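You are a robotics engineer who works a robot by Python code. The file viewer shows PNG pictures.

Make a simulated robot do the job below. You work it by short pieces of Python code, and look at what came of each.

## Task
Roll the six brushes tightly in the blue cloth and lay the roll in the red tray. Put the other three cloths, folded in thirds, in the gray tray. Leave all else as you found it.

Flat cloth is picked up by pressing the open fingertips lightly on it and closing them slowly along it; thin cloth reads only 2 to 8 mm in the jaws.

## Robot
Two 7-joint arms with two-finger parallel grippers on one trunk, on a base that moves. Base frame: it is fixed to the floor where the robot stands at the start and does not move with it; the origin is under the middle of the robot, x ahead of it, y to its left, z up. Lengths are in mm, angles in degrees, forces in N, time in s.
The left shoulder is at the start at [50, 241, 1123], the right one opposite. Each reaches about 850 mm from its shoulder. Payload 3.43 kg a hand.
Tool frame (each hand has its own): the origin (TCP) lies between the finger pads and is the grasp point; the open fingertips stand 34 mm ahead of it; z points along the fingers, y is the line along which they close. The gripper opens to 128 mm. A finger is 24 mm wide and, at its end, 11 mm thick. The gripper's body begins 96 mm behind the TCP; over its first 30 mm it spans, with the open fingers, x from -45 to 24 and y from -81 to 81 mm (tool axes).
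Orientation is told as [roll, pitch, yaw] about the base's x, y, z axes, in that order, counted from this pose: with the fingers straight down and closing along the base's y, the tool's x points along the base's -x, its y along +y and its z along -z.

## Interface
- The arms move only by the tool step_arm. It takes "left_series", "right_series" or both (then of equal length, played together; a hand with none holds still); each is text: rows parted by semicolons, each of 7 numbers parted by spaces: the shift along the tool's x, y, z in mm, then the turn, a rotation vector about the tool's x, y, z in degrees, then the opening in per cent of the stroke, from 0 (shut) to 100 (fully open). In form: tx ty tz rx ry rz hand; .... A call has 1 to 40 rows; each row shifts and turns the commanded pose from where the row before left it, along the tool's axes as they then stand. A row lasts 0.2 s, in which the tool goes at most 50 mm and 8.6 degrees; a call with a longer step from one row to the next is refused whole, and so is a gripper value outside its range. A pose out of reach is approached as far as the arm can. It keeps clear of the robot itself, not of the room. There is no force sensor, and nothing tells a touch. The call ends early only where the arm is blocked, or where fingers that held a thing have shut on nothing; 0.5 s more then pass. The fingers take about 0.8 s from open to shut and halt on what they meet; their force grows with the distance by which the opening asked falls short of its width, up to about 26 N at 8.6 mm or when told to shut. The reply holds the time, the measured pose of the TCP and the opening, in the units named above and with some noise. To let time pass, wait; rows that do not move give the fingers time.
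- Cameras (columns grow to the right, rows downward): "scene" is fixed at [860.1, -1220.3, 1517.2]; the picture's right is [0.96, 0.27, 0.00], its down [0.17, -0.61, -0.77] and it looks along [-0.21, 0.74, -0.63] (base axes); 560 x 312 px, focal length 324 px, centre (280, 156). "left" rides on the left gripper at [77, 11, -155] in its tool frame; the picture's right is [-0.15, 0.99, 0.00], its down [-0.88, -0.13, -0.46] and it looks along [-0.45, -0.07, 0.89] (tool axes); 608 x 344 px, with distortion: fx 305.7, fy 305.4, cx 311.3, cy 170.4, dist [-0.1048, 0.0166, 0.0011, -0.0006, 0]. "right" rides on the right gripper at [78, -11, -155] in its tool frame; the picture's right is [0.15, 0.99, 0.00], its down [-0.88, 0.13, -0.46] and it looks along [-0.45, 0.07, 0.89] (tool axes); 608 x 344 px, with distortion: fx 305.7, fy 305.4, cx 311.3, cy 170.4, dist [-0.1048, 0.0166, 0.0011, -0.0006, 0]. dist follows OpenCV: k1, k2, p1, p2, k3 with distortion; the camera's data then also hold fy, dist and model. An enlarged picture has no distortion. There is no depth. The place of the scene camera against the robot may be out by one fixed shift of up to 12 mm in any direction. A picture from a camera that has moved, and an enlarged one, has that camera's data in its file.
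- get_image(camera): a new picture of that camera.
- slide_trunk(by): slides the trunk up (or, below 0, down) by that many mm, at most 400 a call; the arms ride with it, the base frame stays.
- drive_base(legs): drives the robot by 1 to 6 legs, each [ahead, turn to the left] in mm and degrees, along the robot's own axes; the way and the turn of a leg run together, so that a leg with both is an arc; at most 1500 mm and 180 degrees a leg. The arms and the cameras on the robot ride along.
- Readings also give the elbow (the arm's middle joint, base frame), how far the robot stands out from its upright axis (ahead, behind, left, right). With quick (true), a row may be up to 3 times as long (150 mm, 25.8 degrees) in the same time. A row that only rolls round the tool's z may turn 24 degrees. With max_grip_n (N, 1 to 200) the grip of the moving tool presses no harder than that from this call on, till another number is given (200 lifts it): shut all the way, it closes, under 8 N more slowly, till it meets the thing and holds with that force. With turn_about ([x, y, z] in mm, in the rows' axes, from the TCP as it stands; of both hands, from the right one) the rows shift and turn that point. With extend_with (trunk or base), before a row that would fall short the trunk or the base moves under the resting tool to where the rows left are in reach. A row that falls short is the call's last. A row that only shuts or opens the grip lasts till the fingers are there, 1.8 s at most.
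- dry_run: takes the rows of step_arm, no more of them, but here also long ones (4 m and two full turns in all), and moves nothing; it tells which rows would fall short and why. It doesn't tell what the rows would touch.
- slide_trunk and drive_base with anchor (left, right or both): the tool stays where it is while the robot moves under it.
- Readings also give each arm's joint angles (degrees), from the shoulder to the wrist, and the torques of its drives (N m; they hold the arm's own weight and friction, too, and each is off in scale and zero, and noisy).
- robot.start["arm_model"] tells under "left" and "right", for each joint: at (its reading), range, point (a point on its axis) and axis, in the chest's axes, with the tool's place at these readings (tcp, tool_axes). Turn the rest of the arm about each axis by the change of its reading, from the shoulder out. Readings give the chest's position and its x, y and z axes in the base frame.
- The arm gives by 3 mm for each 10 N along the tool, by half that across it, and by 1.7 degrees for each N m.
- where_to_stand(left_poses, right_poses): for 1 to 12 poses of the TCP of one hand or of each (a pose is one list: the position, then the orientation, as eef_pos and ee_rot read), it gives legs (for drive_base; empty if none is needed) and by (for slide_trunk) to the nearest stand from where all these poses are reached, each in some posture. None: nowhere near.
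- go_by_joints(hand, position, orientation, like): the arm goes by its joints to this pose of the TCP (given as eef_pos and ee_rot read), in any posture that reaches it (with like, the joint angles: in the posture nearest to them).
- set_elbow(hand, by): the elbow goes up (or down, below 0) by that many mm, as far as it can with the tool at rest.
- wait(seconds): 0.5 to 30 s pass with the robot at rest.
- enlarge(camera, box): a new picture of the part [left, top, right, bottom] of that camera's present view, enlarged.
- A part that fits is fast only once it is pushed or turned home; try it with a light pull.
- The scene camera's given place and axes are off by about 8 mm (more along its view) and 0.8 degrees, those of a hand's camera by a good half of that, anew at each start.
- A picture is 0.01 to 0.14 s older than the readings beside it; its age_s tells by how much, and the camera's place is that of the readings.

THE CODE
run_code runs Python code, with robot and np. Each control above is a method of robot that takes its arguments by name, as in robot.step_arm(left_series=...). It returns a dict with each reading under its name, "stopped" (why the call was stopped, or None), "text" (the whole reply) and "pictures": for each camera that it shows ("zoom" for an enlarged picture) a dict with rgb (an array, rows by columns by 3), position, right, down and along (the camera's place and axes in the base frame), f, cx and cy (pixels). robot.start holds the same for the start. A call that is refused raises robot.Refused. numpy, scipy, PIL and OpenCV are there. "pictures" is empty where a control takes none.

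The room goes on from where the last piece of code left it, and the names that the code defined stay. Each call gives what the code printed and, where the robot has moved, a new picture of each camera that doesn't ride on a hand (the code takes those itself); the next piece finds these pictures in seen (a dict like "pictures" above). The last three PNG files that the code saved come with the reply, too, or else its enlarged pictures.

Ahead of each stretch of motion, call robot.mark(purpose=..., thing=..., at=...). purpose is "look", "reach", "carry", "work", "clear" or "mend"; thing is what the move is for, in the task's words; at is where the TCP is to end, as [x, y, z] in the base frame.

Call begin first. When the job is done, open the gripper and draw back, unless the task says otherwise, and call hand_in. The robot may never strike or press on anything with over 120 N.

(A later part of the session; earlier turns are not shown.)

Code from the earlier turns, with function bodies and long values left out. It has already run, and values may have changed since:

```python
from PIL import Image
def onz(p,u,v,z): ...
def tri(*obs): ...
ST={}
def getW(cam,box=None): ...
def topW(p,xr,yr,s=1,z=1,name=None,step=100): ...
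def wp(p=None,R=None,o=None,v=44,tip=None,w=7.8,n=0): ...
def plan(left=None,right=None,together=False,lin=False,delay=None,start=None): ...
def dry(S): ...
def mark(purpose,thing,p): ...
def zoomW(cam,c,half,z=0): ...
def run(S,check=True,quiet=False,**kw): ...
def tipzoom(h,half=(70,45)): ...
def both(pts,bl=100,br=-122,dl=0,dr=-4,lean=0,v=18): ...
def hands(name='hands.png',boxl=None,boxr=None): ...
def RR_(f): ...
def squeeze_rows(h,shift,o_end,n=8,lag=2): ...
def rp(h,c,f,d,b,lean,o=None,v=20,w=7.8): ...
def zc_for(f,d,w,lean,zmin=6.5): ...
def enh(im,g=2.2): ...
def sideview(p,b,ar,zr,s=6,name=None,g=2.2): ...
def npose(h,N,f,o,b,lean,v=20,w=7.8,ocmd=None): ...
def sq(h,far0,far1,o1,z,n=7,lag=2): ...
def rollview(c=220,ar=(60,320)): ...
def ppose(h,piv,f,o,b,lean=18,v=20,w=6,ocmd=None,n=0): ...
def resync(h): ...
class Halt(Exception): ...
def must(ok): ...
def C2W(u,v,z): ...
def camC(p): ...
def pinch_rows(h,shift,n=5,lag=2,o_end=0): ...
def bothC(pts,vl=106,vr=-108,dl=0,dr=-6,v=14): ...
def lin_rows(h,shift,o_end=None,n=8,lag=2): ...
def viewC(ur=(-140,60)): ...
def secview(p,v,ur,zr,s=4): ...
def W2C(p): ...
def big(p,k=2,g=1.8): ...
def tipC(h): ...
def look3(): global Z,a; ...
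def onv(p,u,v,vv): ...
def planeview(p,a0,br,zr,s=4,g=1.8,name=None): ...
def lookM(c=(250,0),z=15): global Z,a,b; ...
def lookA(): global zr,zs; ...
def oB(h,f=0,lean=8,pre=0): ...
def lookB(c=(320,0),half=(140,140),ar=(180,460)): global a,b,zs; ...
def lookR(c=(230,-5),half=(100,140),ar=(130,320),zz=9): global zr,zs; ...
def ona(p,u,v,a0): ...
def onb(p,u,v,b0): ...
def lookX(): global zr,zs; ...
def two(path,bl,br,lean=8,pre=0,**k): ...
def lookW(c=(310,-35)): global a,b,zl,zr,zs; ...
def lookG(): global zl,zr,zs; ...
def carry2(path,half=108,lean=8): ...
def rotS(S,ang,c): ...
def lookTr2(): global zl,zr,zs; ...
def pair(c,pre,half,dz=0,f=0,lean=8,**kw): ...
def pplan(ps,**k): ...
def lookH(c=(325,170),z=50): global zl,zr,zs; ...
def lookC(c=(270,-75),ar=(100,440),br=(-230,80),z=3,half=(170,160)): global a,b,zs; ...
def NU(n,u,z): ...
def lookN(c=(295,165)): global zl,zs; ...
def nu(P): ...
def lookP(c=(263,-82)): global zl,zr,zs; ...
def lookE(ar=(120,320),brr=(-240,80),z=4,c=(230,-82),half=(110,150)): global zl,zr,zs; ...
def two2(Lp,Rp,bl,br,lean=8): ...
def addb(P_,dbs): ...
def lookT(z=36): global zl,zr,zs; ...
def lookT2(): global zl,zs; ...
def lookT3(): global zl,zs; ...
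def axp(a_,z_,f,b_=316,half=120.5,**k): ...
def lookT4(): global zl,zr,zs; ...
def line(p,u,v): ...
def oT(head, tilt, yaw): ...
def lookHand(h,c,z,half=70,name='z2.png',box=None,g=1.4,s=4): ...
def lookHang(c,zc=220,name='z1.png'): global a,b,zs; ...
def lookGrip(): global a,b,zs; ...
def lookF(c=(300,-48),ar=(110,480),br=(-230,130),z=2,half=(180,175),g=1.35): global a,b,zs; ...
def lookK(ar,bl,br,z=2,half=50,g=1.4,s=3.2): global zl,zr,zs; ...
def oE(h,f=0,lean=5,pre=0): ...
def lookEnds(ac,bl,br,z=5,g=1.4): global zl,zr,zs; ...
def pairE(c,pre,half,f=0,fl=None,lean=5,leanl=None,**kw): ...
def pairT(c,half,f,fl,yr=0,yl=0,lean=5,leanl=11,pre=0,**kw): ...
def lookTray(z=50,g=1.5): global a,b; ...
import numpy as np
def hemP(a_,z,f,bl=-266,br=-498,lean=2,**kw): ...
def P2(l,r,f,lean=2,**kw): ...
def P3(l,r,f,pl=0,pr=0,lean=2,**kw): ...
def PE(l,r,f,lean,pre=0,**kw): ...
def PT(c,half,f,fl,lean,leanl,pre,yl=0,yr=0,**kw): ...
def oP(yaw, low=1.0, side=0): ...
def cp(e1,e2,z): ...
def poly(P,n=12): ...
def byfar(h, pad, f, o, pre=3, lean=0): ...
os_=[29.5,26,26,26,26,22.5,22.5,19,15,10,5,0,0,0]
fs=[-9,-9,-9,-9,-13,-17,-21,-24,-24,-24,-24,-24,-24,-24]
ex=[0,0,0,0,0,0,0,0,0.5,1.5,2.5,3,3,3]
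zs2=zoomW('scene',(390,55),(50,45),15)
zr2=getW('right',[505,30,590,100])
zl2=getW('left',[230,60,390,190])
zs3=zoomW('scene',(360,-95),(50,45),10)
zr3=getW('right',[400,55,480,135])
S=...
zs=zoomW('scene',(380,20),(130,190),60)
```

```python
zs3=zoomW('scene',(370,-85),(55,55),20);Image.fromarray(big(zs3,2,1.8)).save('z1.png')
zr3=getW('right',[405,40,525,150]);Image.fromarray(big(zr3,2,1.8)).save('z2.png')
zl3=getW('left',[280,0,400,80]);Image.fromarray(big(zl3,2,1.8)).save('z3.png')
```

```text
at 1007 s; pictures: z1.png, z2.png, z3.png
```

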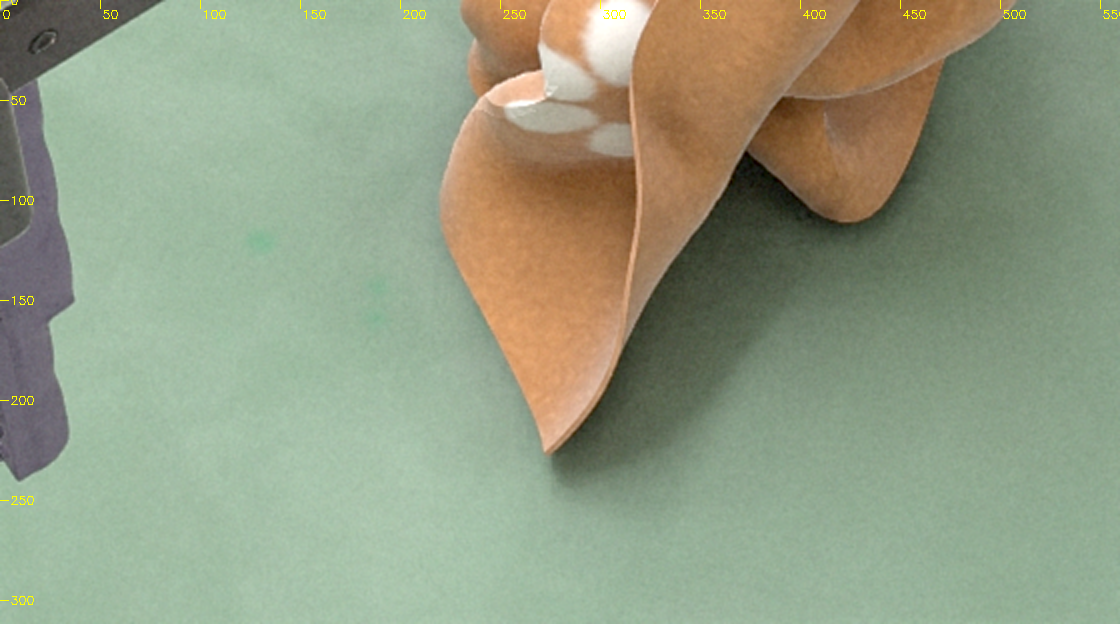

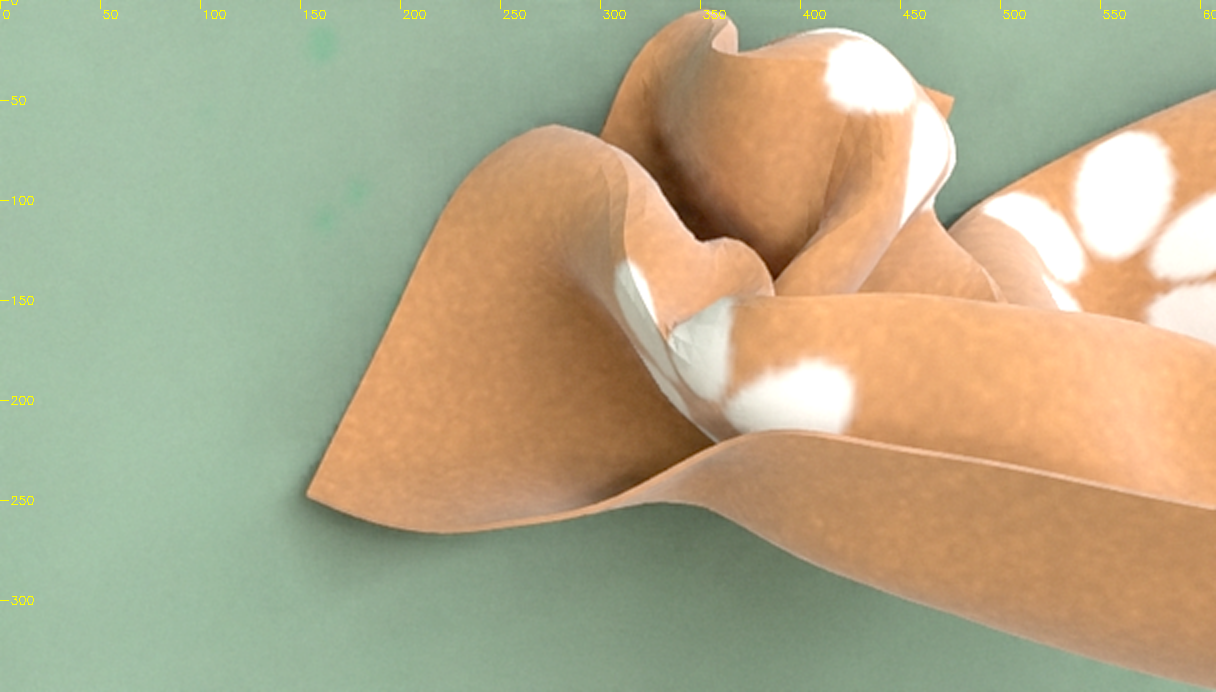

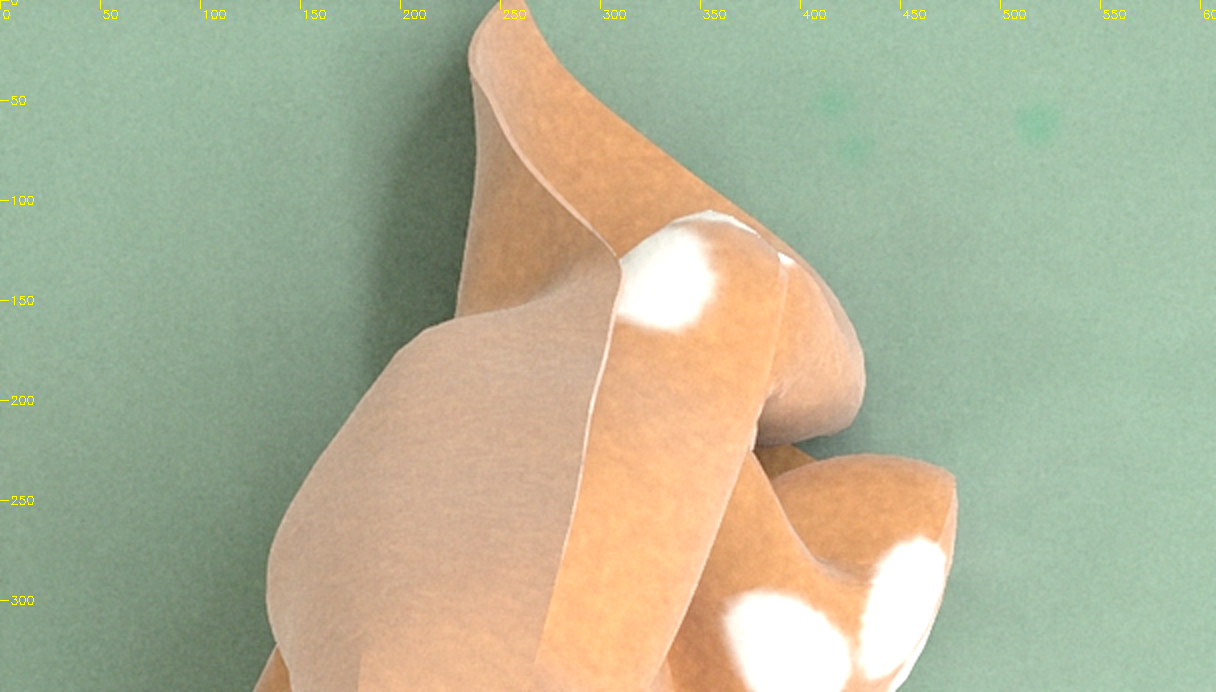

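```python
print('c',tri((zr3,153,247),(zs3,273,226)))
hemS=poly([(273,226),(290,210),(302,192),(310,172),(314,150),(318,120),(320,95),(317,65),(315,40),(320,15),(327,0)])
for e in [(180,260),(215,266),(250,263),(285,256),(315,246),(345,230),(385,216),(450,225)]:
    print('hem',e,min([tri((zs3,*q),(zr3,*e)) for q in hemS],key=lambda r:r[1][0]))
edS=poly([(273,226),(262,198),(248,168),(235,142),(223,118),(220,100)])
for e in [(168,215),(185,180),(200,150),(215,118)]:
    print('edge',e,min([tri((zs3,*q),(zr3,*e)) for q in edS],key=lambda r:r[1][0]),onz(zr3,*e,1).round(1))
print('bulge',tri((zr3,337,167),(zs3,272,47)))
```

```text
c (array([ 377.8, -116.3,   11.1]), [0.1, 0.1])
hem (180, 260) (array([ 383.7, -110.5,   20.3]), [0.0, 0.0])
hem (215, 266) (array([ 387. , -102.2,   31.2]), [0.1, 0.1])
hem (250, 263) (array([386.6, -93.9,  41.4]), [0.2, 0.2])
hem (285, 256) (array([384.9, -85.6,  51.1]), [0.2, 0.2])
hem (315, 246) (array([382.1, -78.3,  59.1]), [0.2, 0.2])
hem (345, 230) (array([378. , -70.7,  65.1]), [0.0, 0.0])
hem (385, 216) (array([374.7, -62. ,  73.8]), [0.1, 0.1])
hem (450, 225) (array([377.2, -56.1,  90.8]), [2.4, 2.4])
edge (168, 215) (array([ 369.5, -105.8,    6.8]), [0.0, 0.0]) [ 371.8 -103.8    1. ]
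edge (185, 180) (array([359.7, -95.2,   4.8]), [0.0, 0.0]) [361.  -93.8   1. ]
edge (200, 150) (array([351.1, -86.5,   3.9]), [0.1, 0.1]) [352.1 -85.3   1. ]
edge (215, 118) (array([342.1, -77.6,   2.9]), [0.0, 0.0]) [342.6 -76.8   1. ]
bulge (array([357.4, -67.6,  60.2]), [0.6, 0.6])
at 1007 s; pictures: none, as the robot has not moved
```

```python
Rg=oB('right',f=0,lean=42,pre=-12);d=Rg[:,2];print(d.round(2))
tg=np.array([384,-95,15.5])
mark('reach','orange cloth, its right corner',tg-d*34)
S=plan(right=[wp(tip=tg-d*62,R=Rg,o=34,v=30),wp(tip=tg,v=12)]);print(dry(S))
must(run(S))
zs3=zoomW('scene',(375,-90),(55,55),20);Image.fromarray(big(zs3,2,1.8)).save('z1.png')
zr3=getW('right',[230,40,400,190]);Image.fromarray(big(zr3,2,1.8)).save('z2.png')
zl3=getW('left',[280,0,400,80]);Image.fromarray(big(zl3,2,1.8)).save('z3.png')
```

```text
[ 0.14  0.65 -0.74]
every row is in reach
right tip [384.4 -95.2  15.1] err [ 0.3 -0.2 -0.5] rerr 0.3 open 34.2 q [82, 28, -99, 89, -79, 38, -26] t 1010.8
at 1011 s; pictures: scene, z1.png, z2.png, z3.png
```

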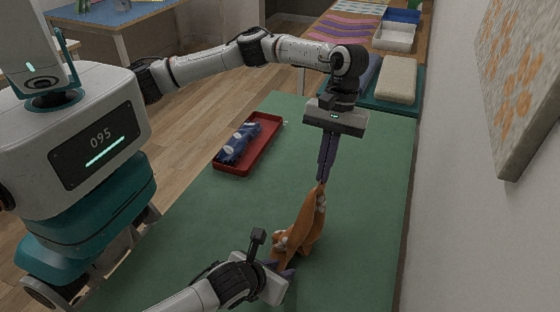

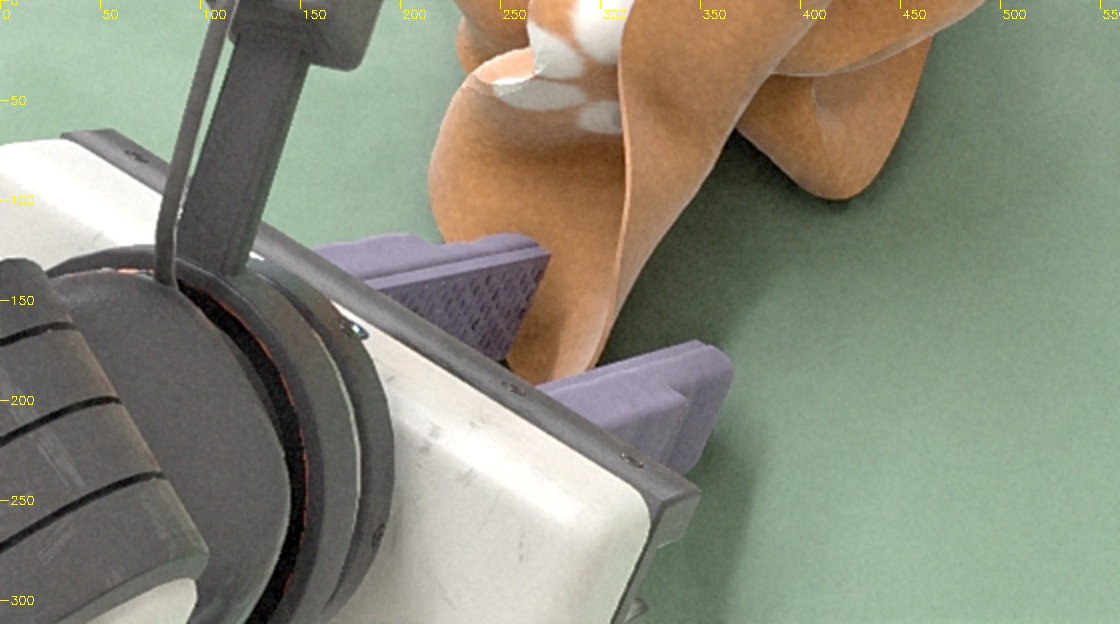

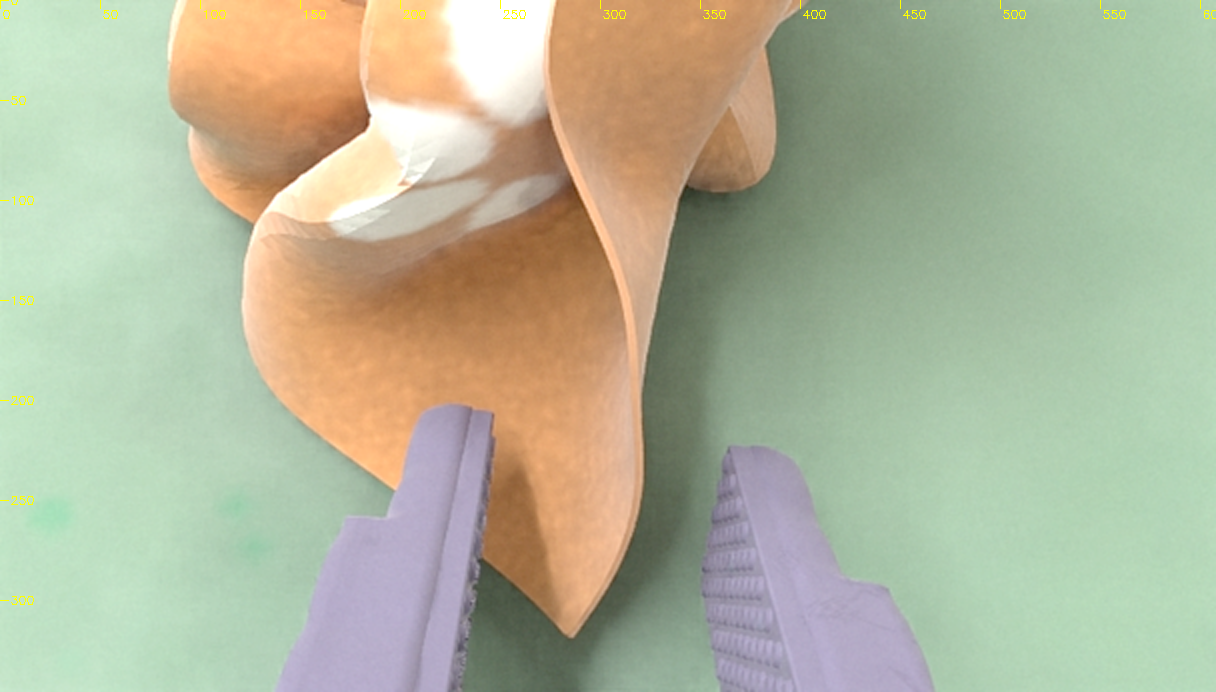

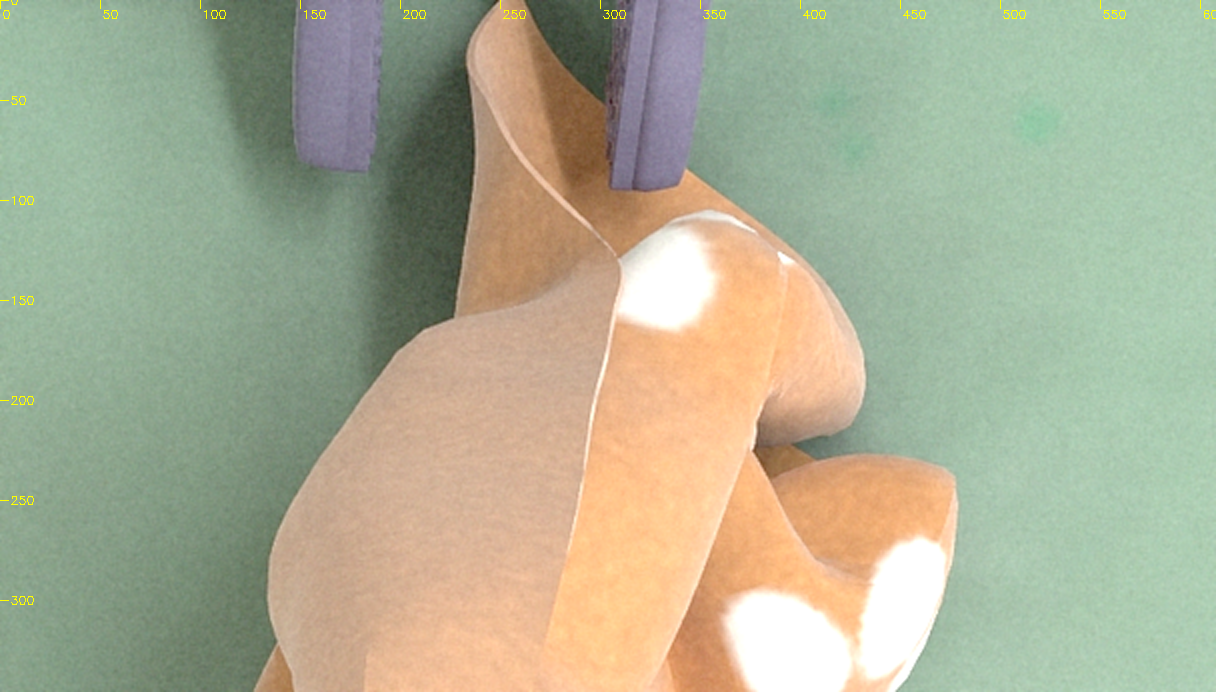

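```python
mark('work','orange cloth, pinch its right corner',tg-d*34)
must(run({'right':pinch_rows('right',[1.5,0,0],n=4,lag=1)},check=False))
zr3=getW('right',[230,40,400,190]);Image.fromarray(big(zr3,2,1.8)).save('z2.png')
if ST['right_opening']>0.7:
    mark('work','orange cloth, hang it open by two corners',[200,-50,375])
    S=plan(left=[wp(tip=[385,62,262],R=oB('left',f=-2,lean=8),v=30),wp(tip=[300,74,325],R=oB('left',f=-3,lean=8),v=30),wp(tip=[230,76,335],R=oB('left',f=-4,lean=8),v=24)],
           right=[wp(tip=[368,-135,140],R=oB('right',f=0,lean=30,pre=-8),v=40),wp(tip=[300,-176,310],R=oB('right',f=-3,lean=12,pre=-2),v=40),wp(tip=[230,-180,346],R=oB('right',f=-4,lean=8),v=24)],together=True)
    D=[np.linalg.norm((l[0]+l[1][:,2]*34)-(r[0]+r[1][:,2]*34)) for l,r in zip(S['left'],S['right'])];print(np.round(D))
    print(dry(S))
    if max(D)<262: must(run(S));lookHang([230,-52])
```

```text
right tip [385.4 -94.7  16. ] err [-0.3  0.3  0.4] rerr 0.3 open 1.9 q [82, 28, -99, 89, -79, 38, -27] t 1017.1
[234. 233. 232. 232. 233. 236. 240. 245. 250. 253. 255. 256. 256.]
every row is in reach
left tip [229.6  75.4 335. ] err [-0.4 -0.6  0. ] rerr 0.2 open 2.4 q [133, 50, -94, 96, -50, 110, -34] t 1020.2
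right tip [ 230.3 -180.3  345.9] err [ 0.1 -0.2 -0.1] rerr 0.4 open 1.9 q [128, 20, -87, 85, -48, 102, -16] t 1020.2
at 1021 s; pictures: scene, z2.png, z1.png, hands.png
```

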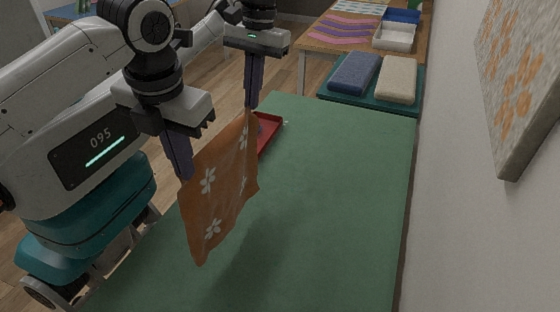

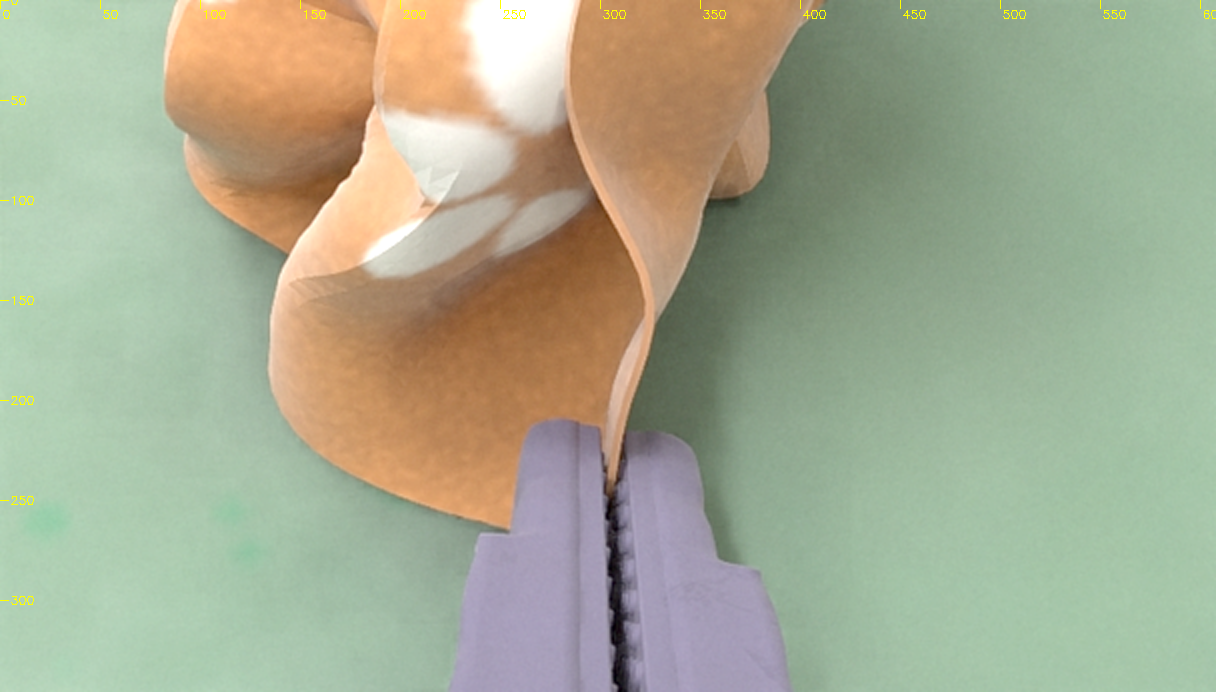

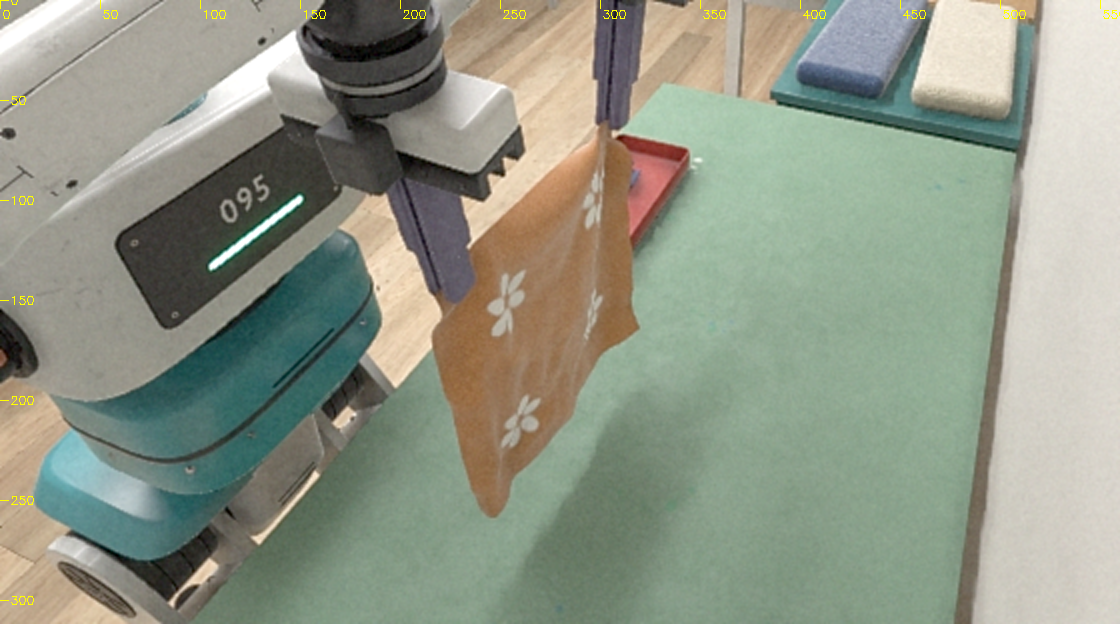

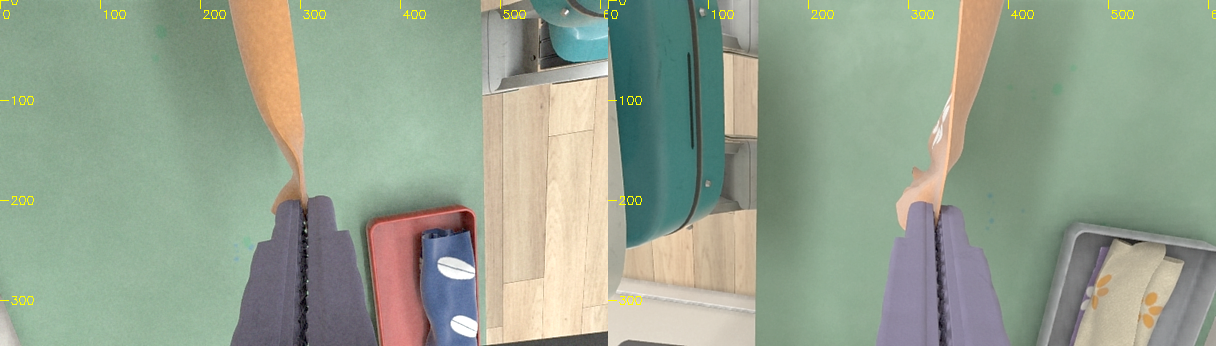

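```python
zb=getW('scene',[170,160,270,275]);Image.fromarray(big(zb,2,1.8)).save('z1.png')
zr3=getW('right',[260,40,380,150]);Image.fromarray(big(zr3,2,1.8)).save('z2.png')
zl3=getW('left',[240,40,360,150]);Image.fromarray(big(zl3,2,1.8)).save('z3.png')
for nm,q in [('BR',(245,259)),('BL',(319,164)),('mid',(287,208))]: print(nm,ona(zs,*q,232).round(1))
```

```text
BR [ 232.  -204.6   88.4]
BL [232.  111.6  27.4]
mid [232.  -51.9  50.5]
at 1023 s; pictures: z1.png, z2.png, z3.png
```

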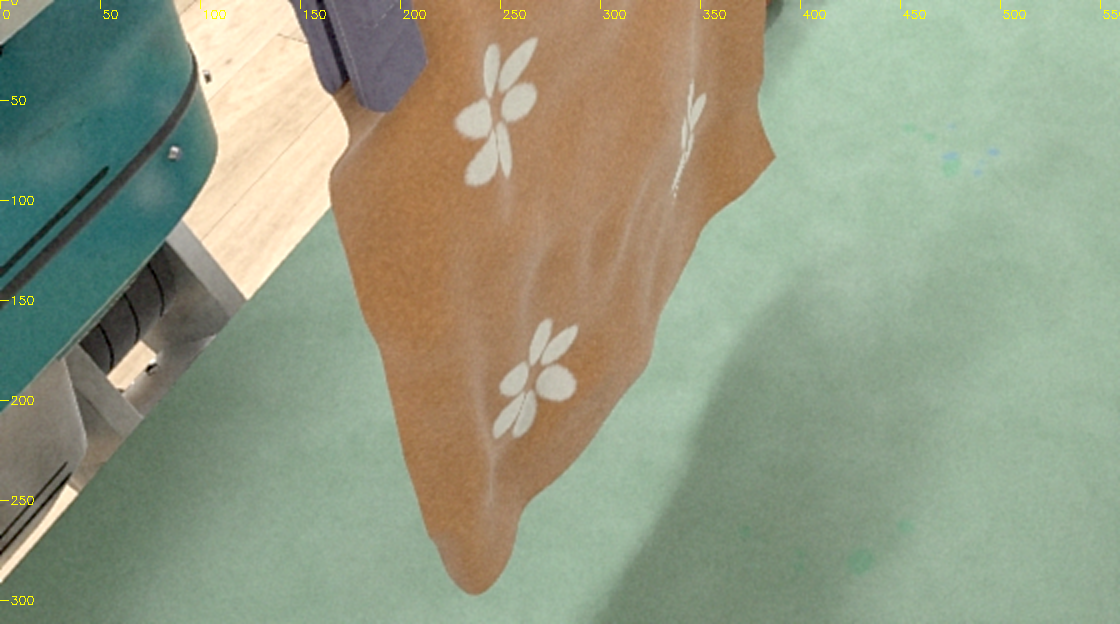

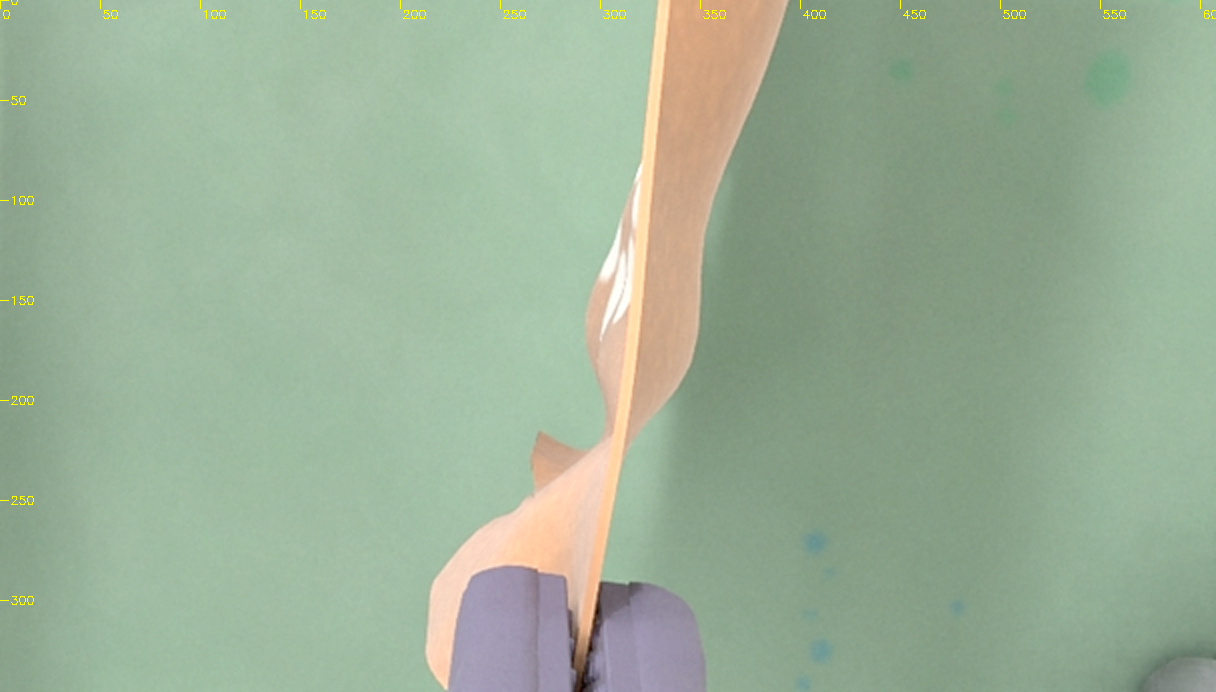

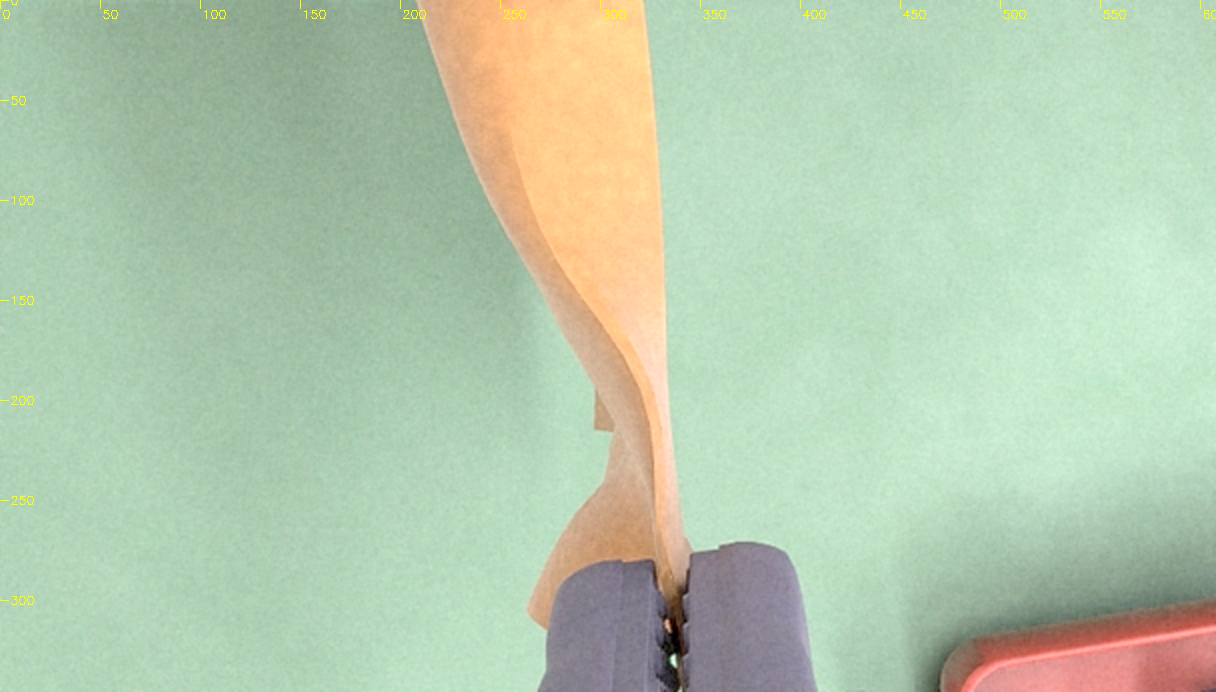

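```python
mark('work','orange cloth, lay it flat',[455,-50,75])
def PH(a_,z,f,dz=-5,half=131,bc=-50,lean=8,**kw): return pair([a_,bc,z],0,half,dz=dz,f=f,lean=lean,**kw)
S=pplan([PH(208,312,-4,v=14),PH(226,280,-2,v=18),PH(268,238,0,v=26),PH(350,156,4,v=30),PH(425,76,8,v=28),PH(466,36,10,dz=-3,v=16)])
print(dry(S))
must(run(S))
lookF(c=(340,-50),ar=(170,520),br=(-230,130))
```

```text
every row is in reach
left tip [465.8  80.6  33.7] err [-0.1 -0.3  0.6] rerr 0.3 open 2.4 q [97, 38, -106, 74, -80, 67, -57] t 1028.2
right tip [ 466.6 -180.7   39.1] err [0.6 0.4 0.1] rerr 0.1 open 1.9 q [96, 12, -104, 64, -82, 68, -39] t 1028.2
at 1028 s; pictures: scene, hands.png, z1.png, top.png
```

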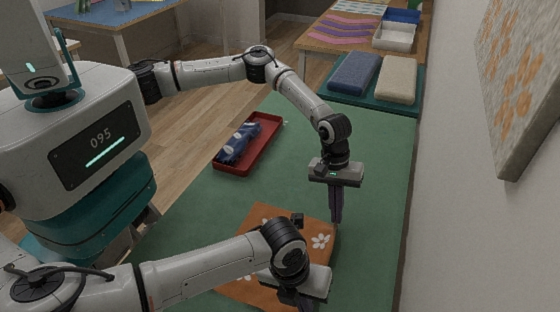

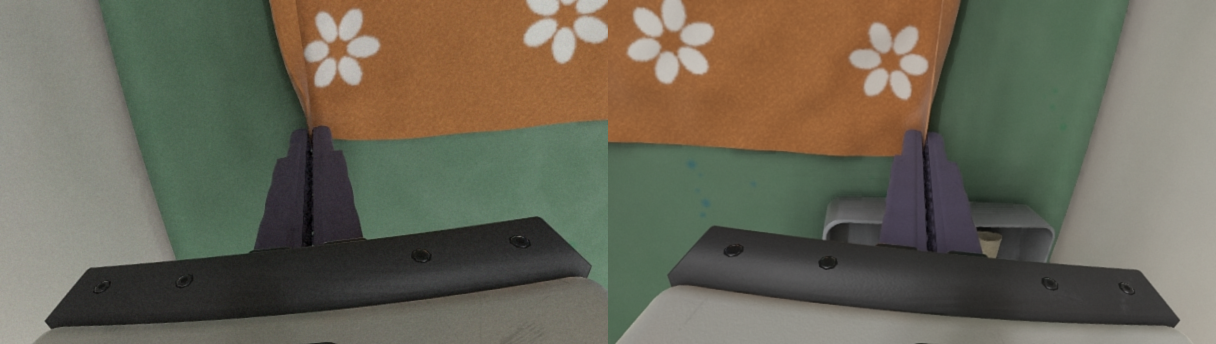

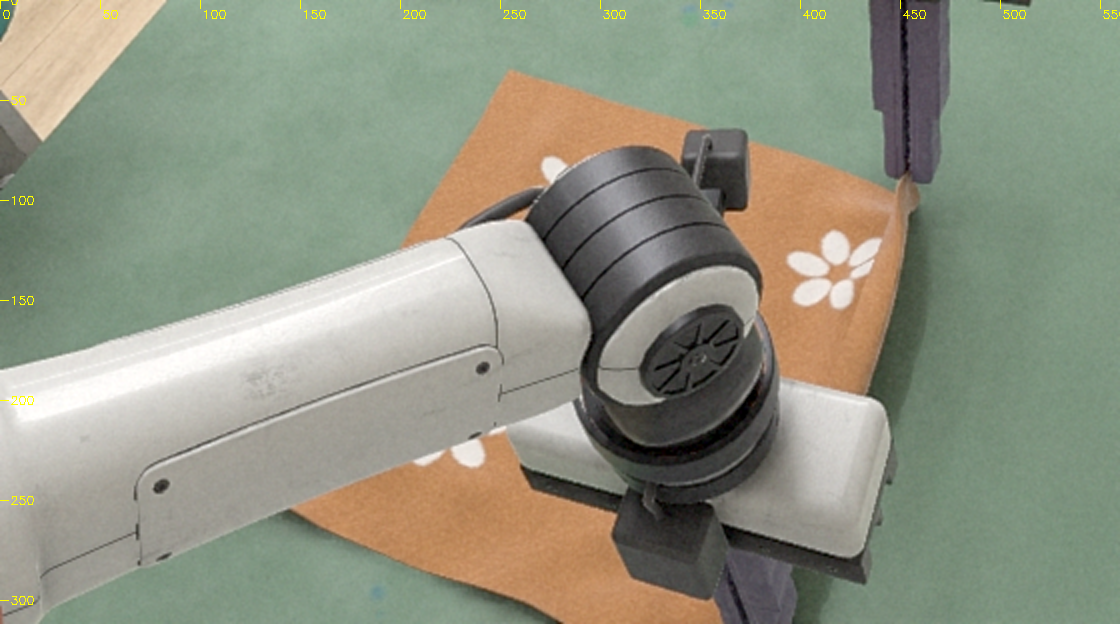

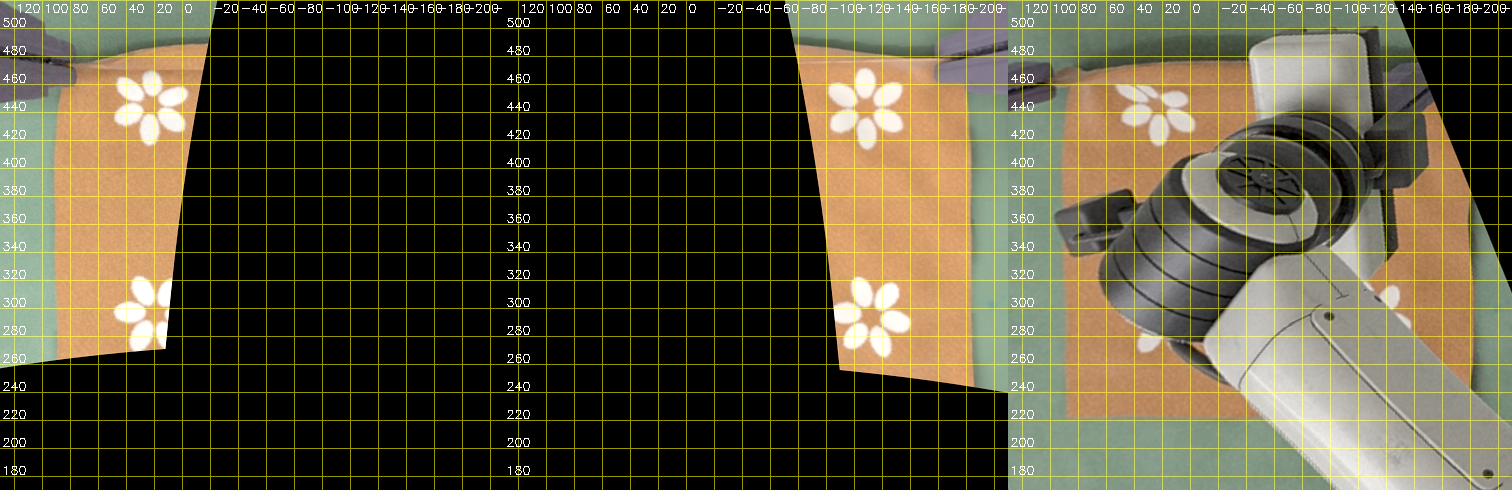

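```python
mark('work','orange cloth, fold the far third',[334,-50,52])
def P4(l,r,f,lean=6,**kw): return wp(tip=l,R=oB('left',f=f,lean=lean),**kw),wp(tip=r,R=oB('right',f=f,lean=lean),**kw)
S=pplan([P4([445,80,54],[445,-181,64],10,v=18),P4([406,79.5,58],[401,-181,68],15,v=20),P4([373,79,43],[363,-181,48],21,v=18),P4([356,78.5,23],[342,-181.5,21],25,v=12)])
print(dry(S))
must(run(S))
lookF(c=(330,-50),ar=(190,450),br=(-230,130))
```

```text
every row is in reach
left tip [355.4  77.9  23.1] err [-0.6 -0.6  0.2] rerr 0.1 open 2.4 q [101, 59, -115, 121, -115, 58, -22] t 1030.9
right tip [ 341.9 -181.4   20.4] err [-0.   0.1 -0.5] rerr 0.2 open 1.9 q [104, 20, -116, 113, -114, 62, 10] t 1030.9
at 1031 s; pictures: scene, hands.png, z1.png, top.png
```

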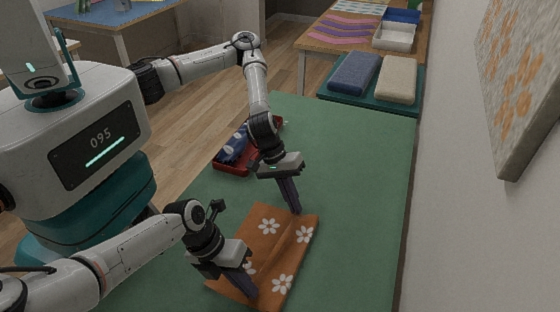

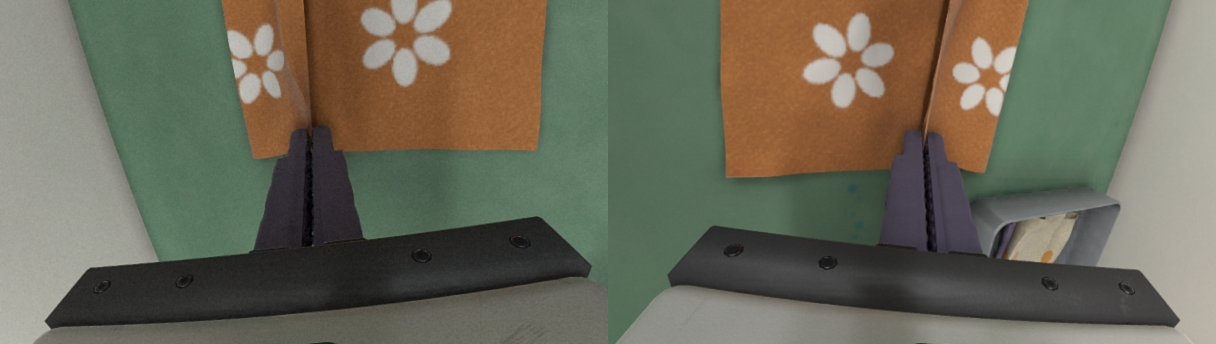

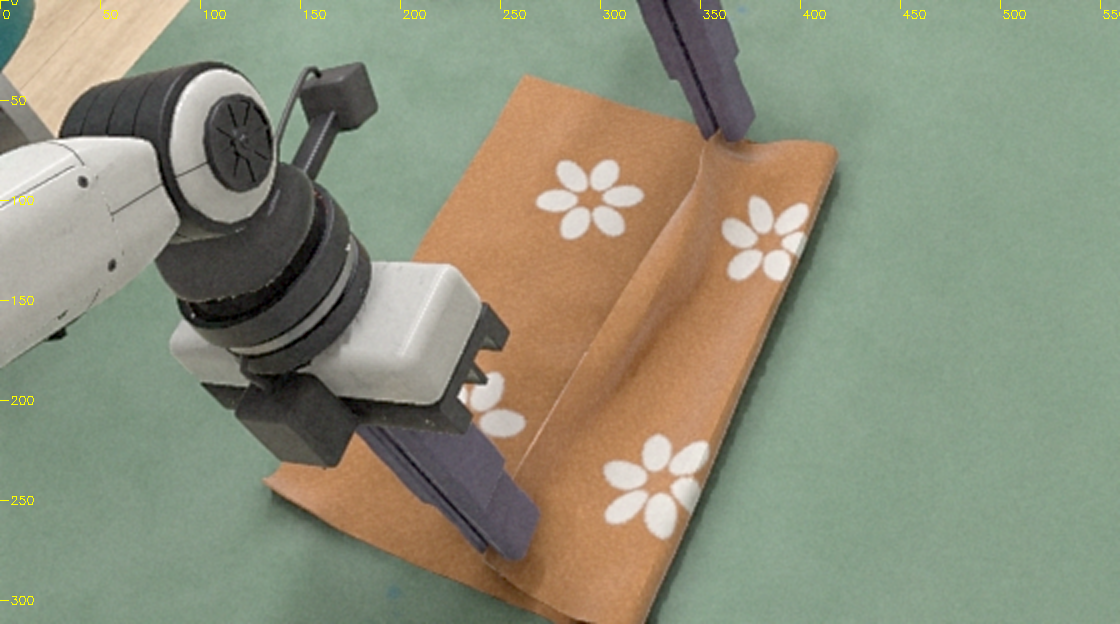

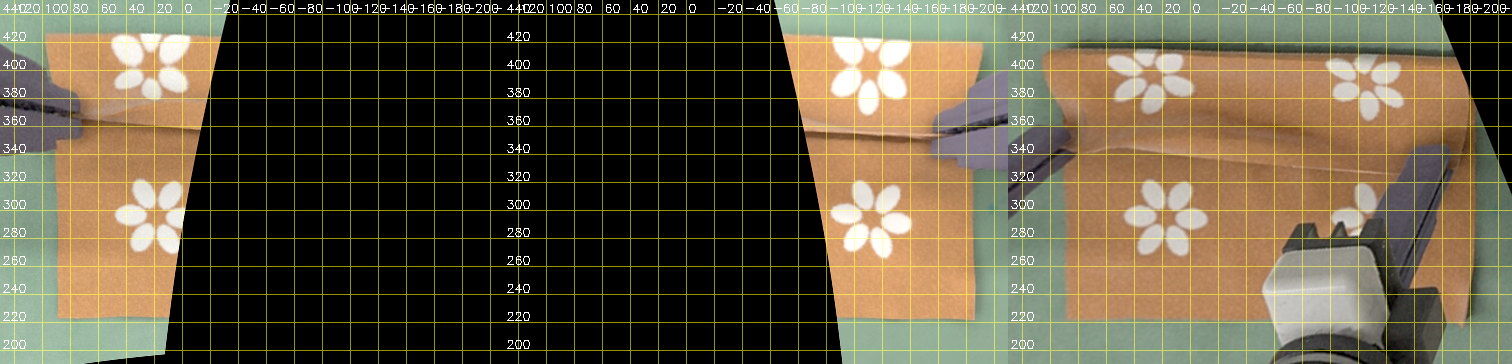

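```python
mark('clear','orange cloth',[240,-55,75])
S={'left':lin_rows('left',[-11,0,2],24,n=4,lag=1),'right':lin_rows('right',[-10,0,2],22,n=4,lag=1)}
must(run(S,check=False,quiet=True))
S=pplan([P4([322,74,17],[316,-180,17],12,lean=4,v=10,w=5),P4([296,68,15],[296,-176,15.5],6,lean=2,v=12),P4([262,56,32],[262,-168,32],2,lean=1.5,v=22,o=32),P4([238,48,34],[238,-163,34],1,lean=1.5,v=16)])
print(dry(S))
must(run(S))
lookF(c=(330,-50),ar=(190,450),br=(-230,130))
zl=getW('left',[230,60,420,215]);zr=getW('right',[210,60,400,215])
Image.fromarray(enh(np.hstack([topW(zl,(190,280),(-20,100),5,1.5,step=10),topW(zr,(190,280),(-220,-100),5,1.5,step=10)]),1.4)).save('z2.png')
```

```text
every row is in reach
left tip [237.4  47.4  34.5] err [-0.6 -0.6  0.5] rerr 0.1 open 32.3 q [107, 51, -114, 123, -87, 74, -20] t 1034.7
right tip [ 238.2 -162.6   33.5] err [-0.   0.6 -0.5] rerr 0.4 open 32.5 q [104, 15, -109, 108, -82, 71, -1] t 1034.7
at 1035 s; pictures: scene, z1.png, top.png, z2.png
```

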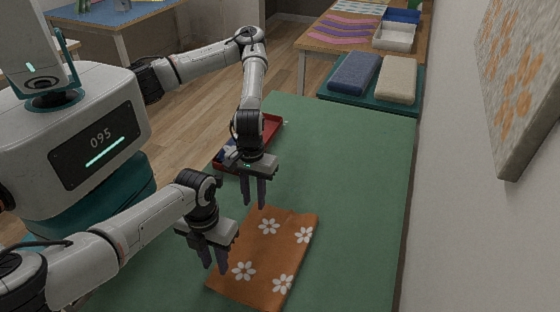

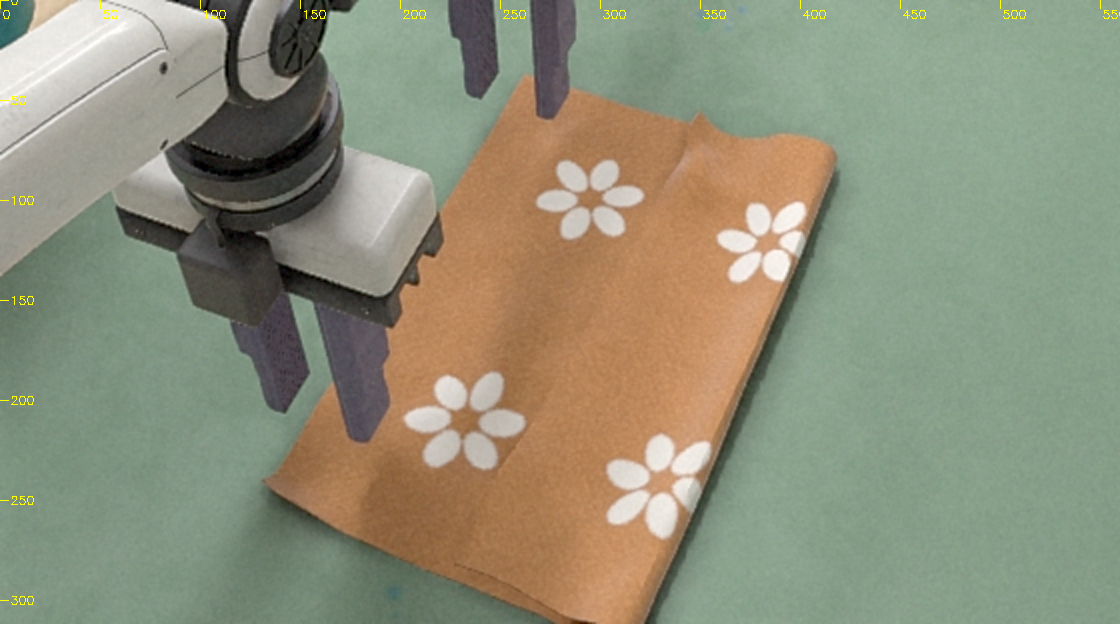

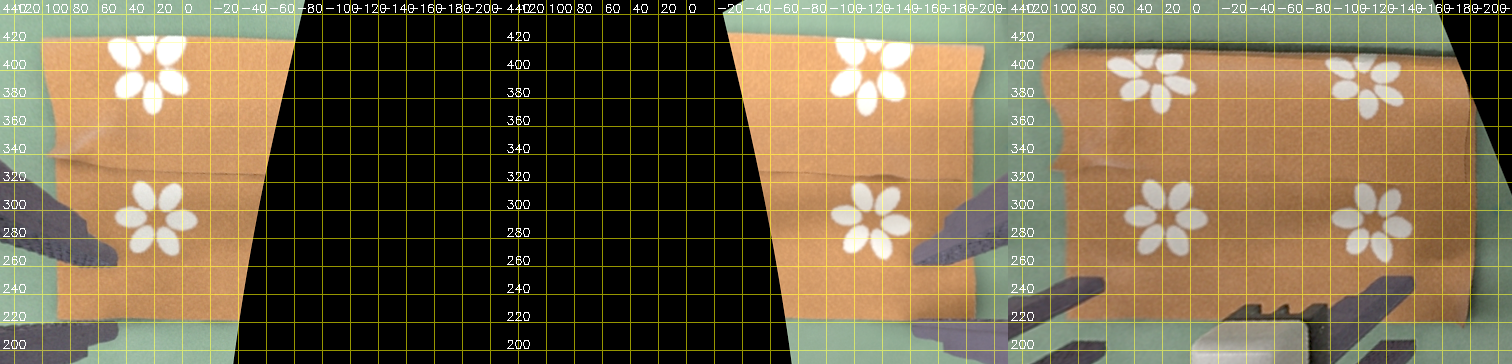

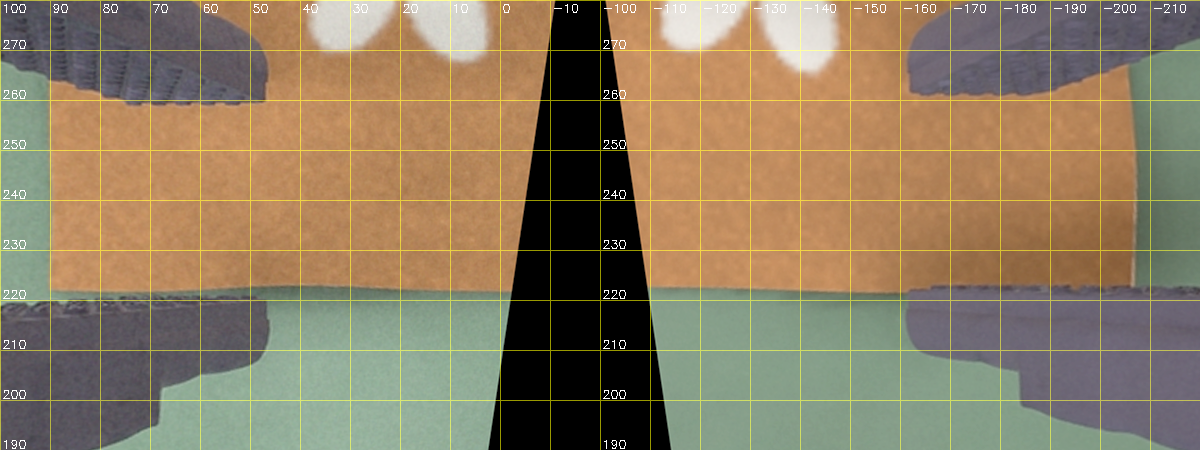

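```python
mark('reach','orange cloth, near hem',[236,-58,37])
S=plan(left=[wp(tip=[236,48,12],v=16),wp(tip=[236,48,1.8],v=8)],right=[wp(tip=[235.5,-163,12],v=16),wp(tip=[235.5,-163,2.5],v=8)],together=True)
must(run(S))
mark('work','orange cloth, pinch its near hem',[245,-58,37])
S={'left':pinch_rows('left',[9,0,0],n=6),'right':pinch_rows('right',[9,0,0],n=6)}
must(run(S,check=False))
lookF(c=(330,-50),ar=(190,450),br=(-230,130))
a_=getW('left',[245,80,385,200]);b_=getW('right',[240,80,380,200])
Image.fromarray(np.hstack([big(a_,1,1.7),big(b_,1,1.7)])).save('z2.png')
```

```text
left tip [235.9  47.1   3.7] err [-0.2 -0.9  1.9] rerr 0.1 open 32.5 q [103, 50, -115, 123, -92, 71, -19] t 1035.7
right tip [ 235.8 -162.6    4. ] err [0.1 0.5 1.5] rerr 0.5 open 32.3 q [101, 14, -111, 108, -86, 68, 1] t 1035.7
left tip [243.6  46.9   3.9] err [-1.4 -1.1  2.1] rerr 0.1 open 2.6 q [103, 50, -115, 121, -91, 71, -20] t 1038.3
right tip [ 244.2 -162.2    4.5] err [-0.4  0.8  2. ] rerr 0.2 open 2.6 q [101, 15, -111, 106, -85, 68, -1] t 1038.3
at 1038 s; pictures: scene, z1.png, top.png, z2.png
```

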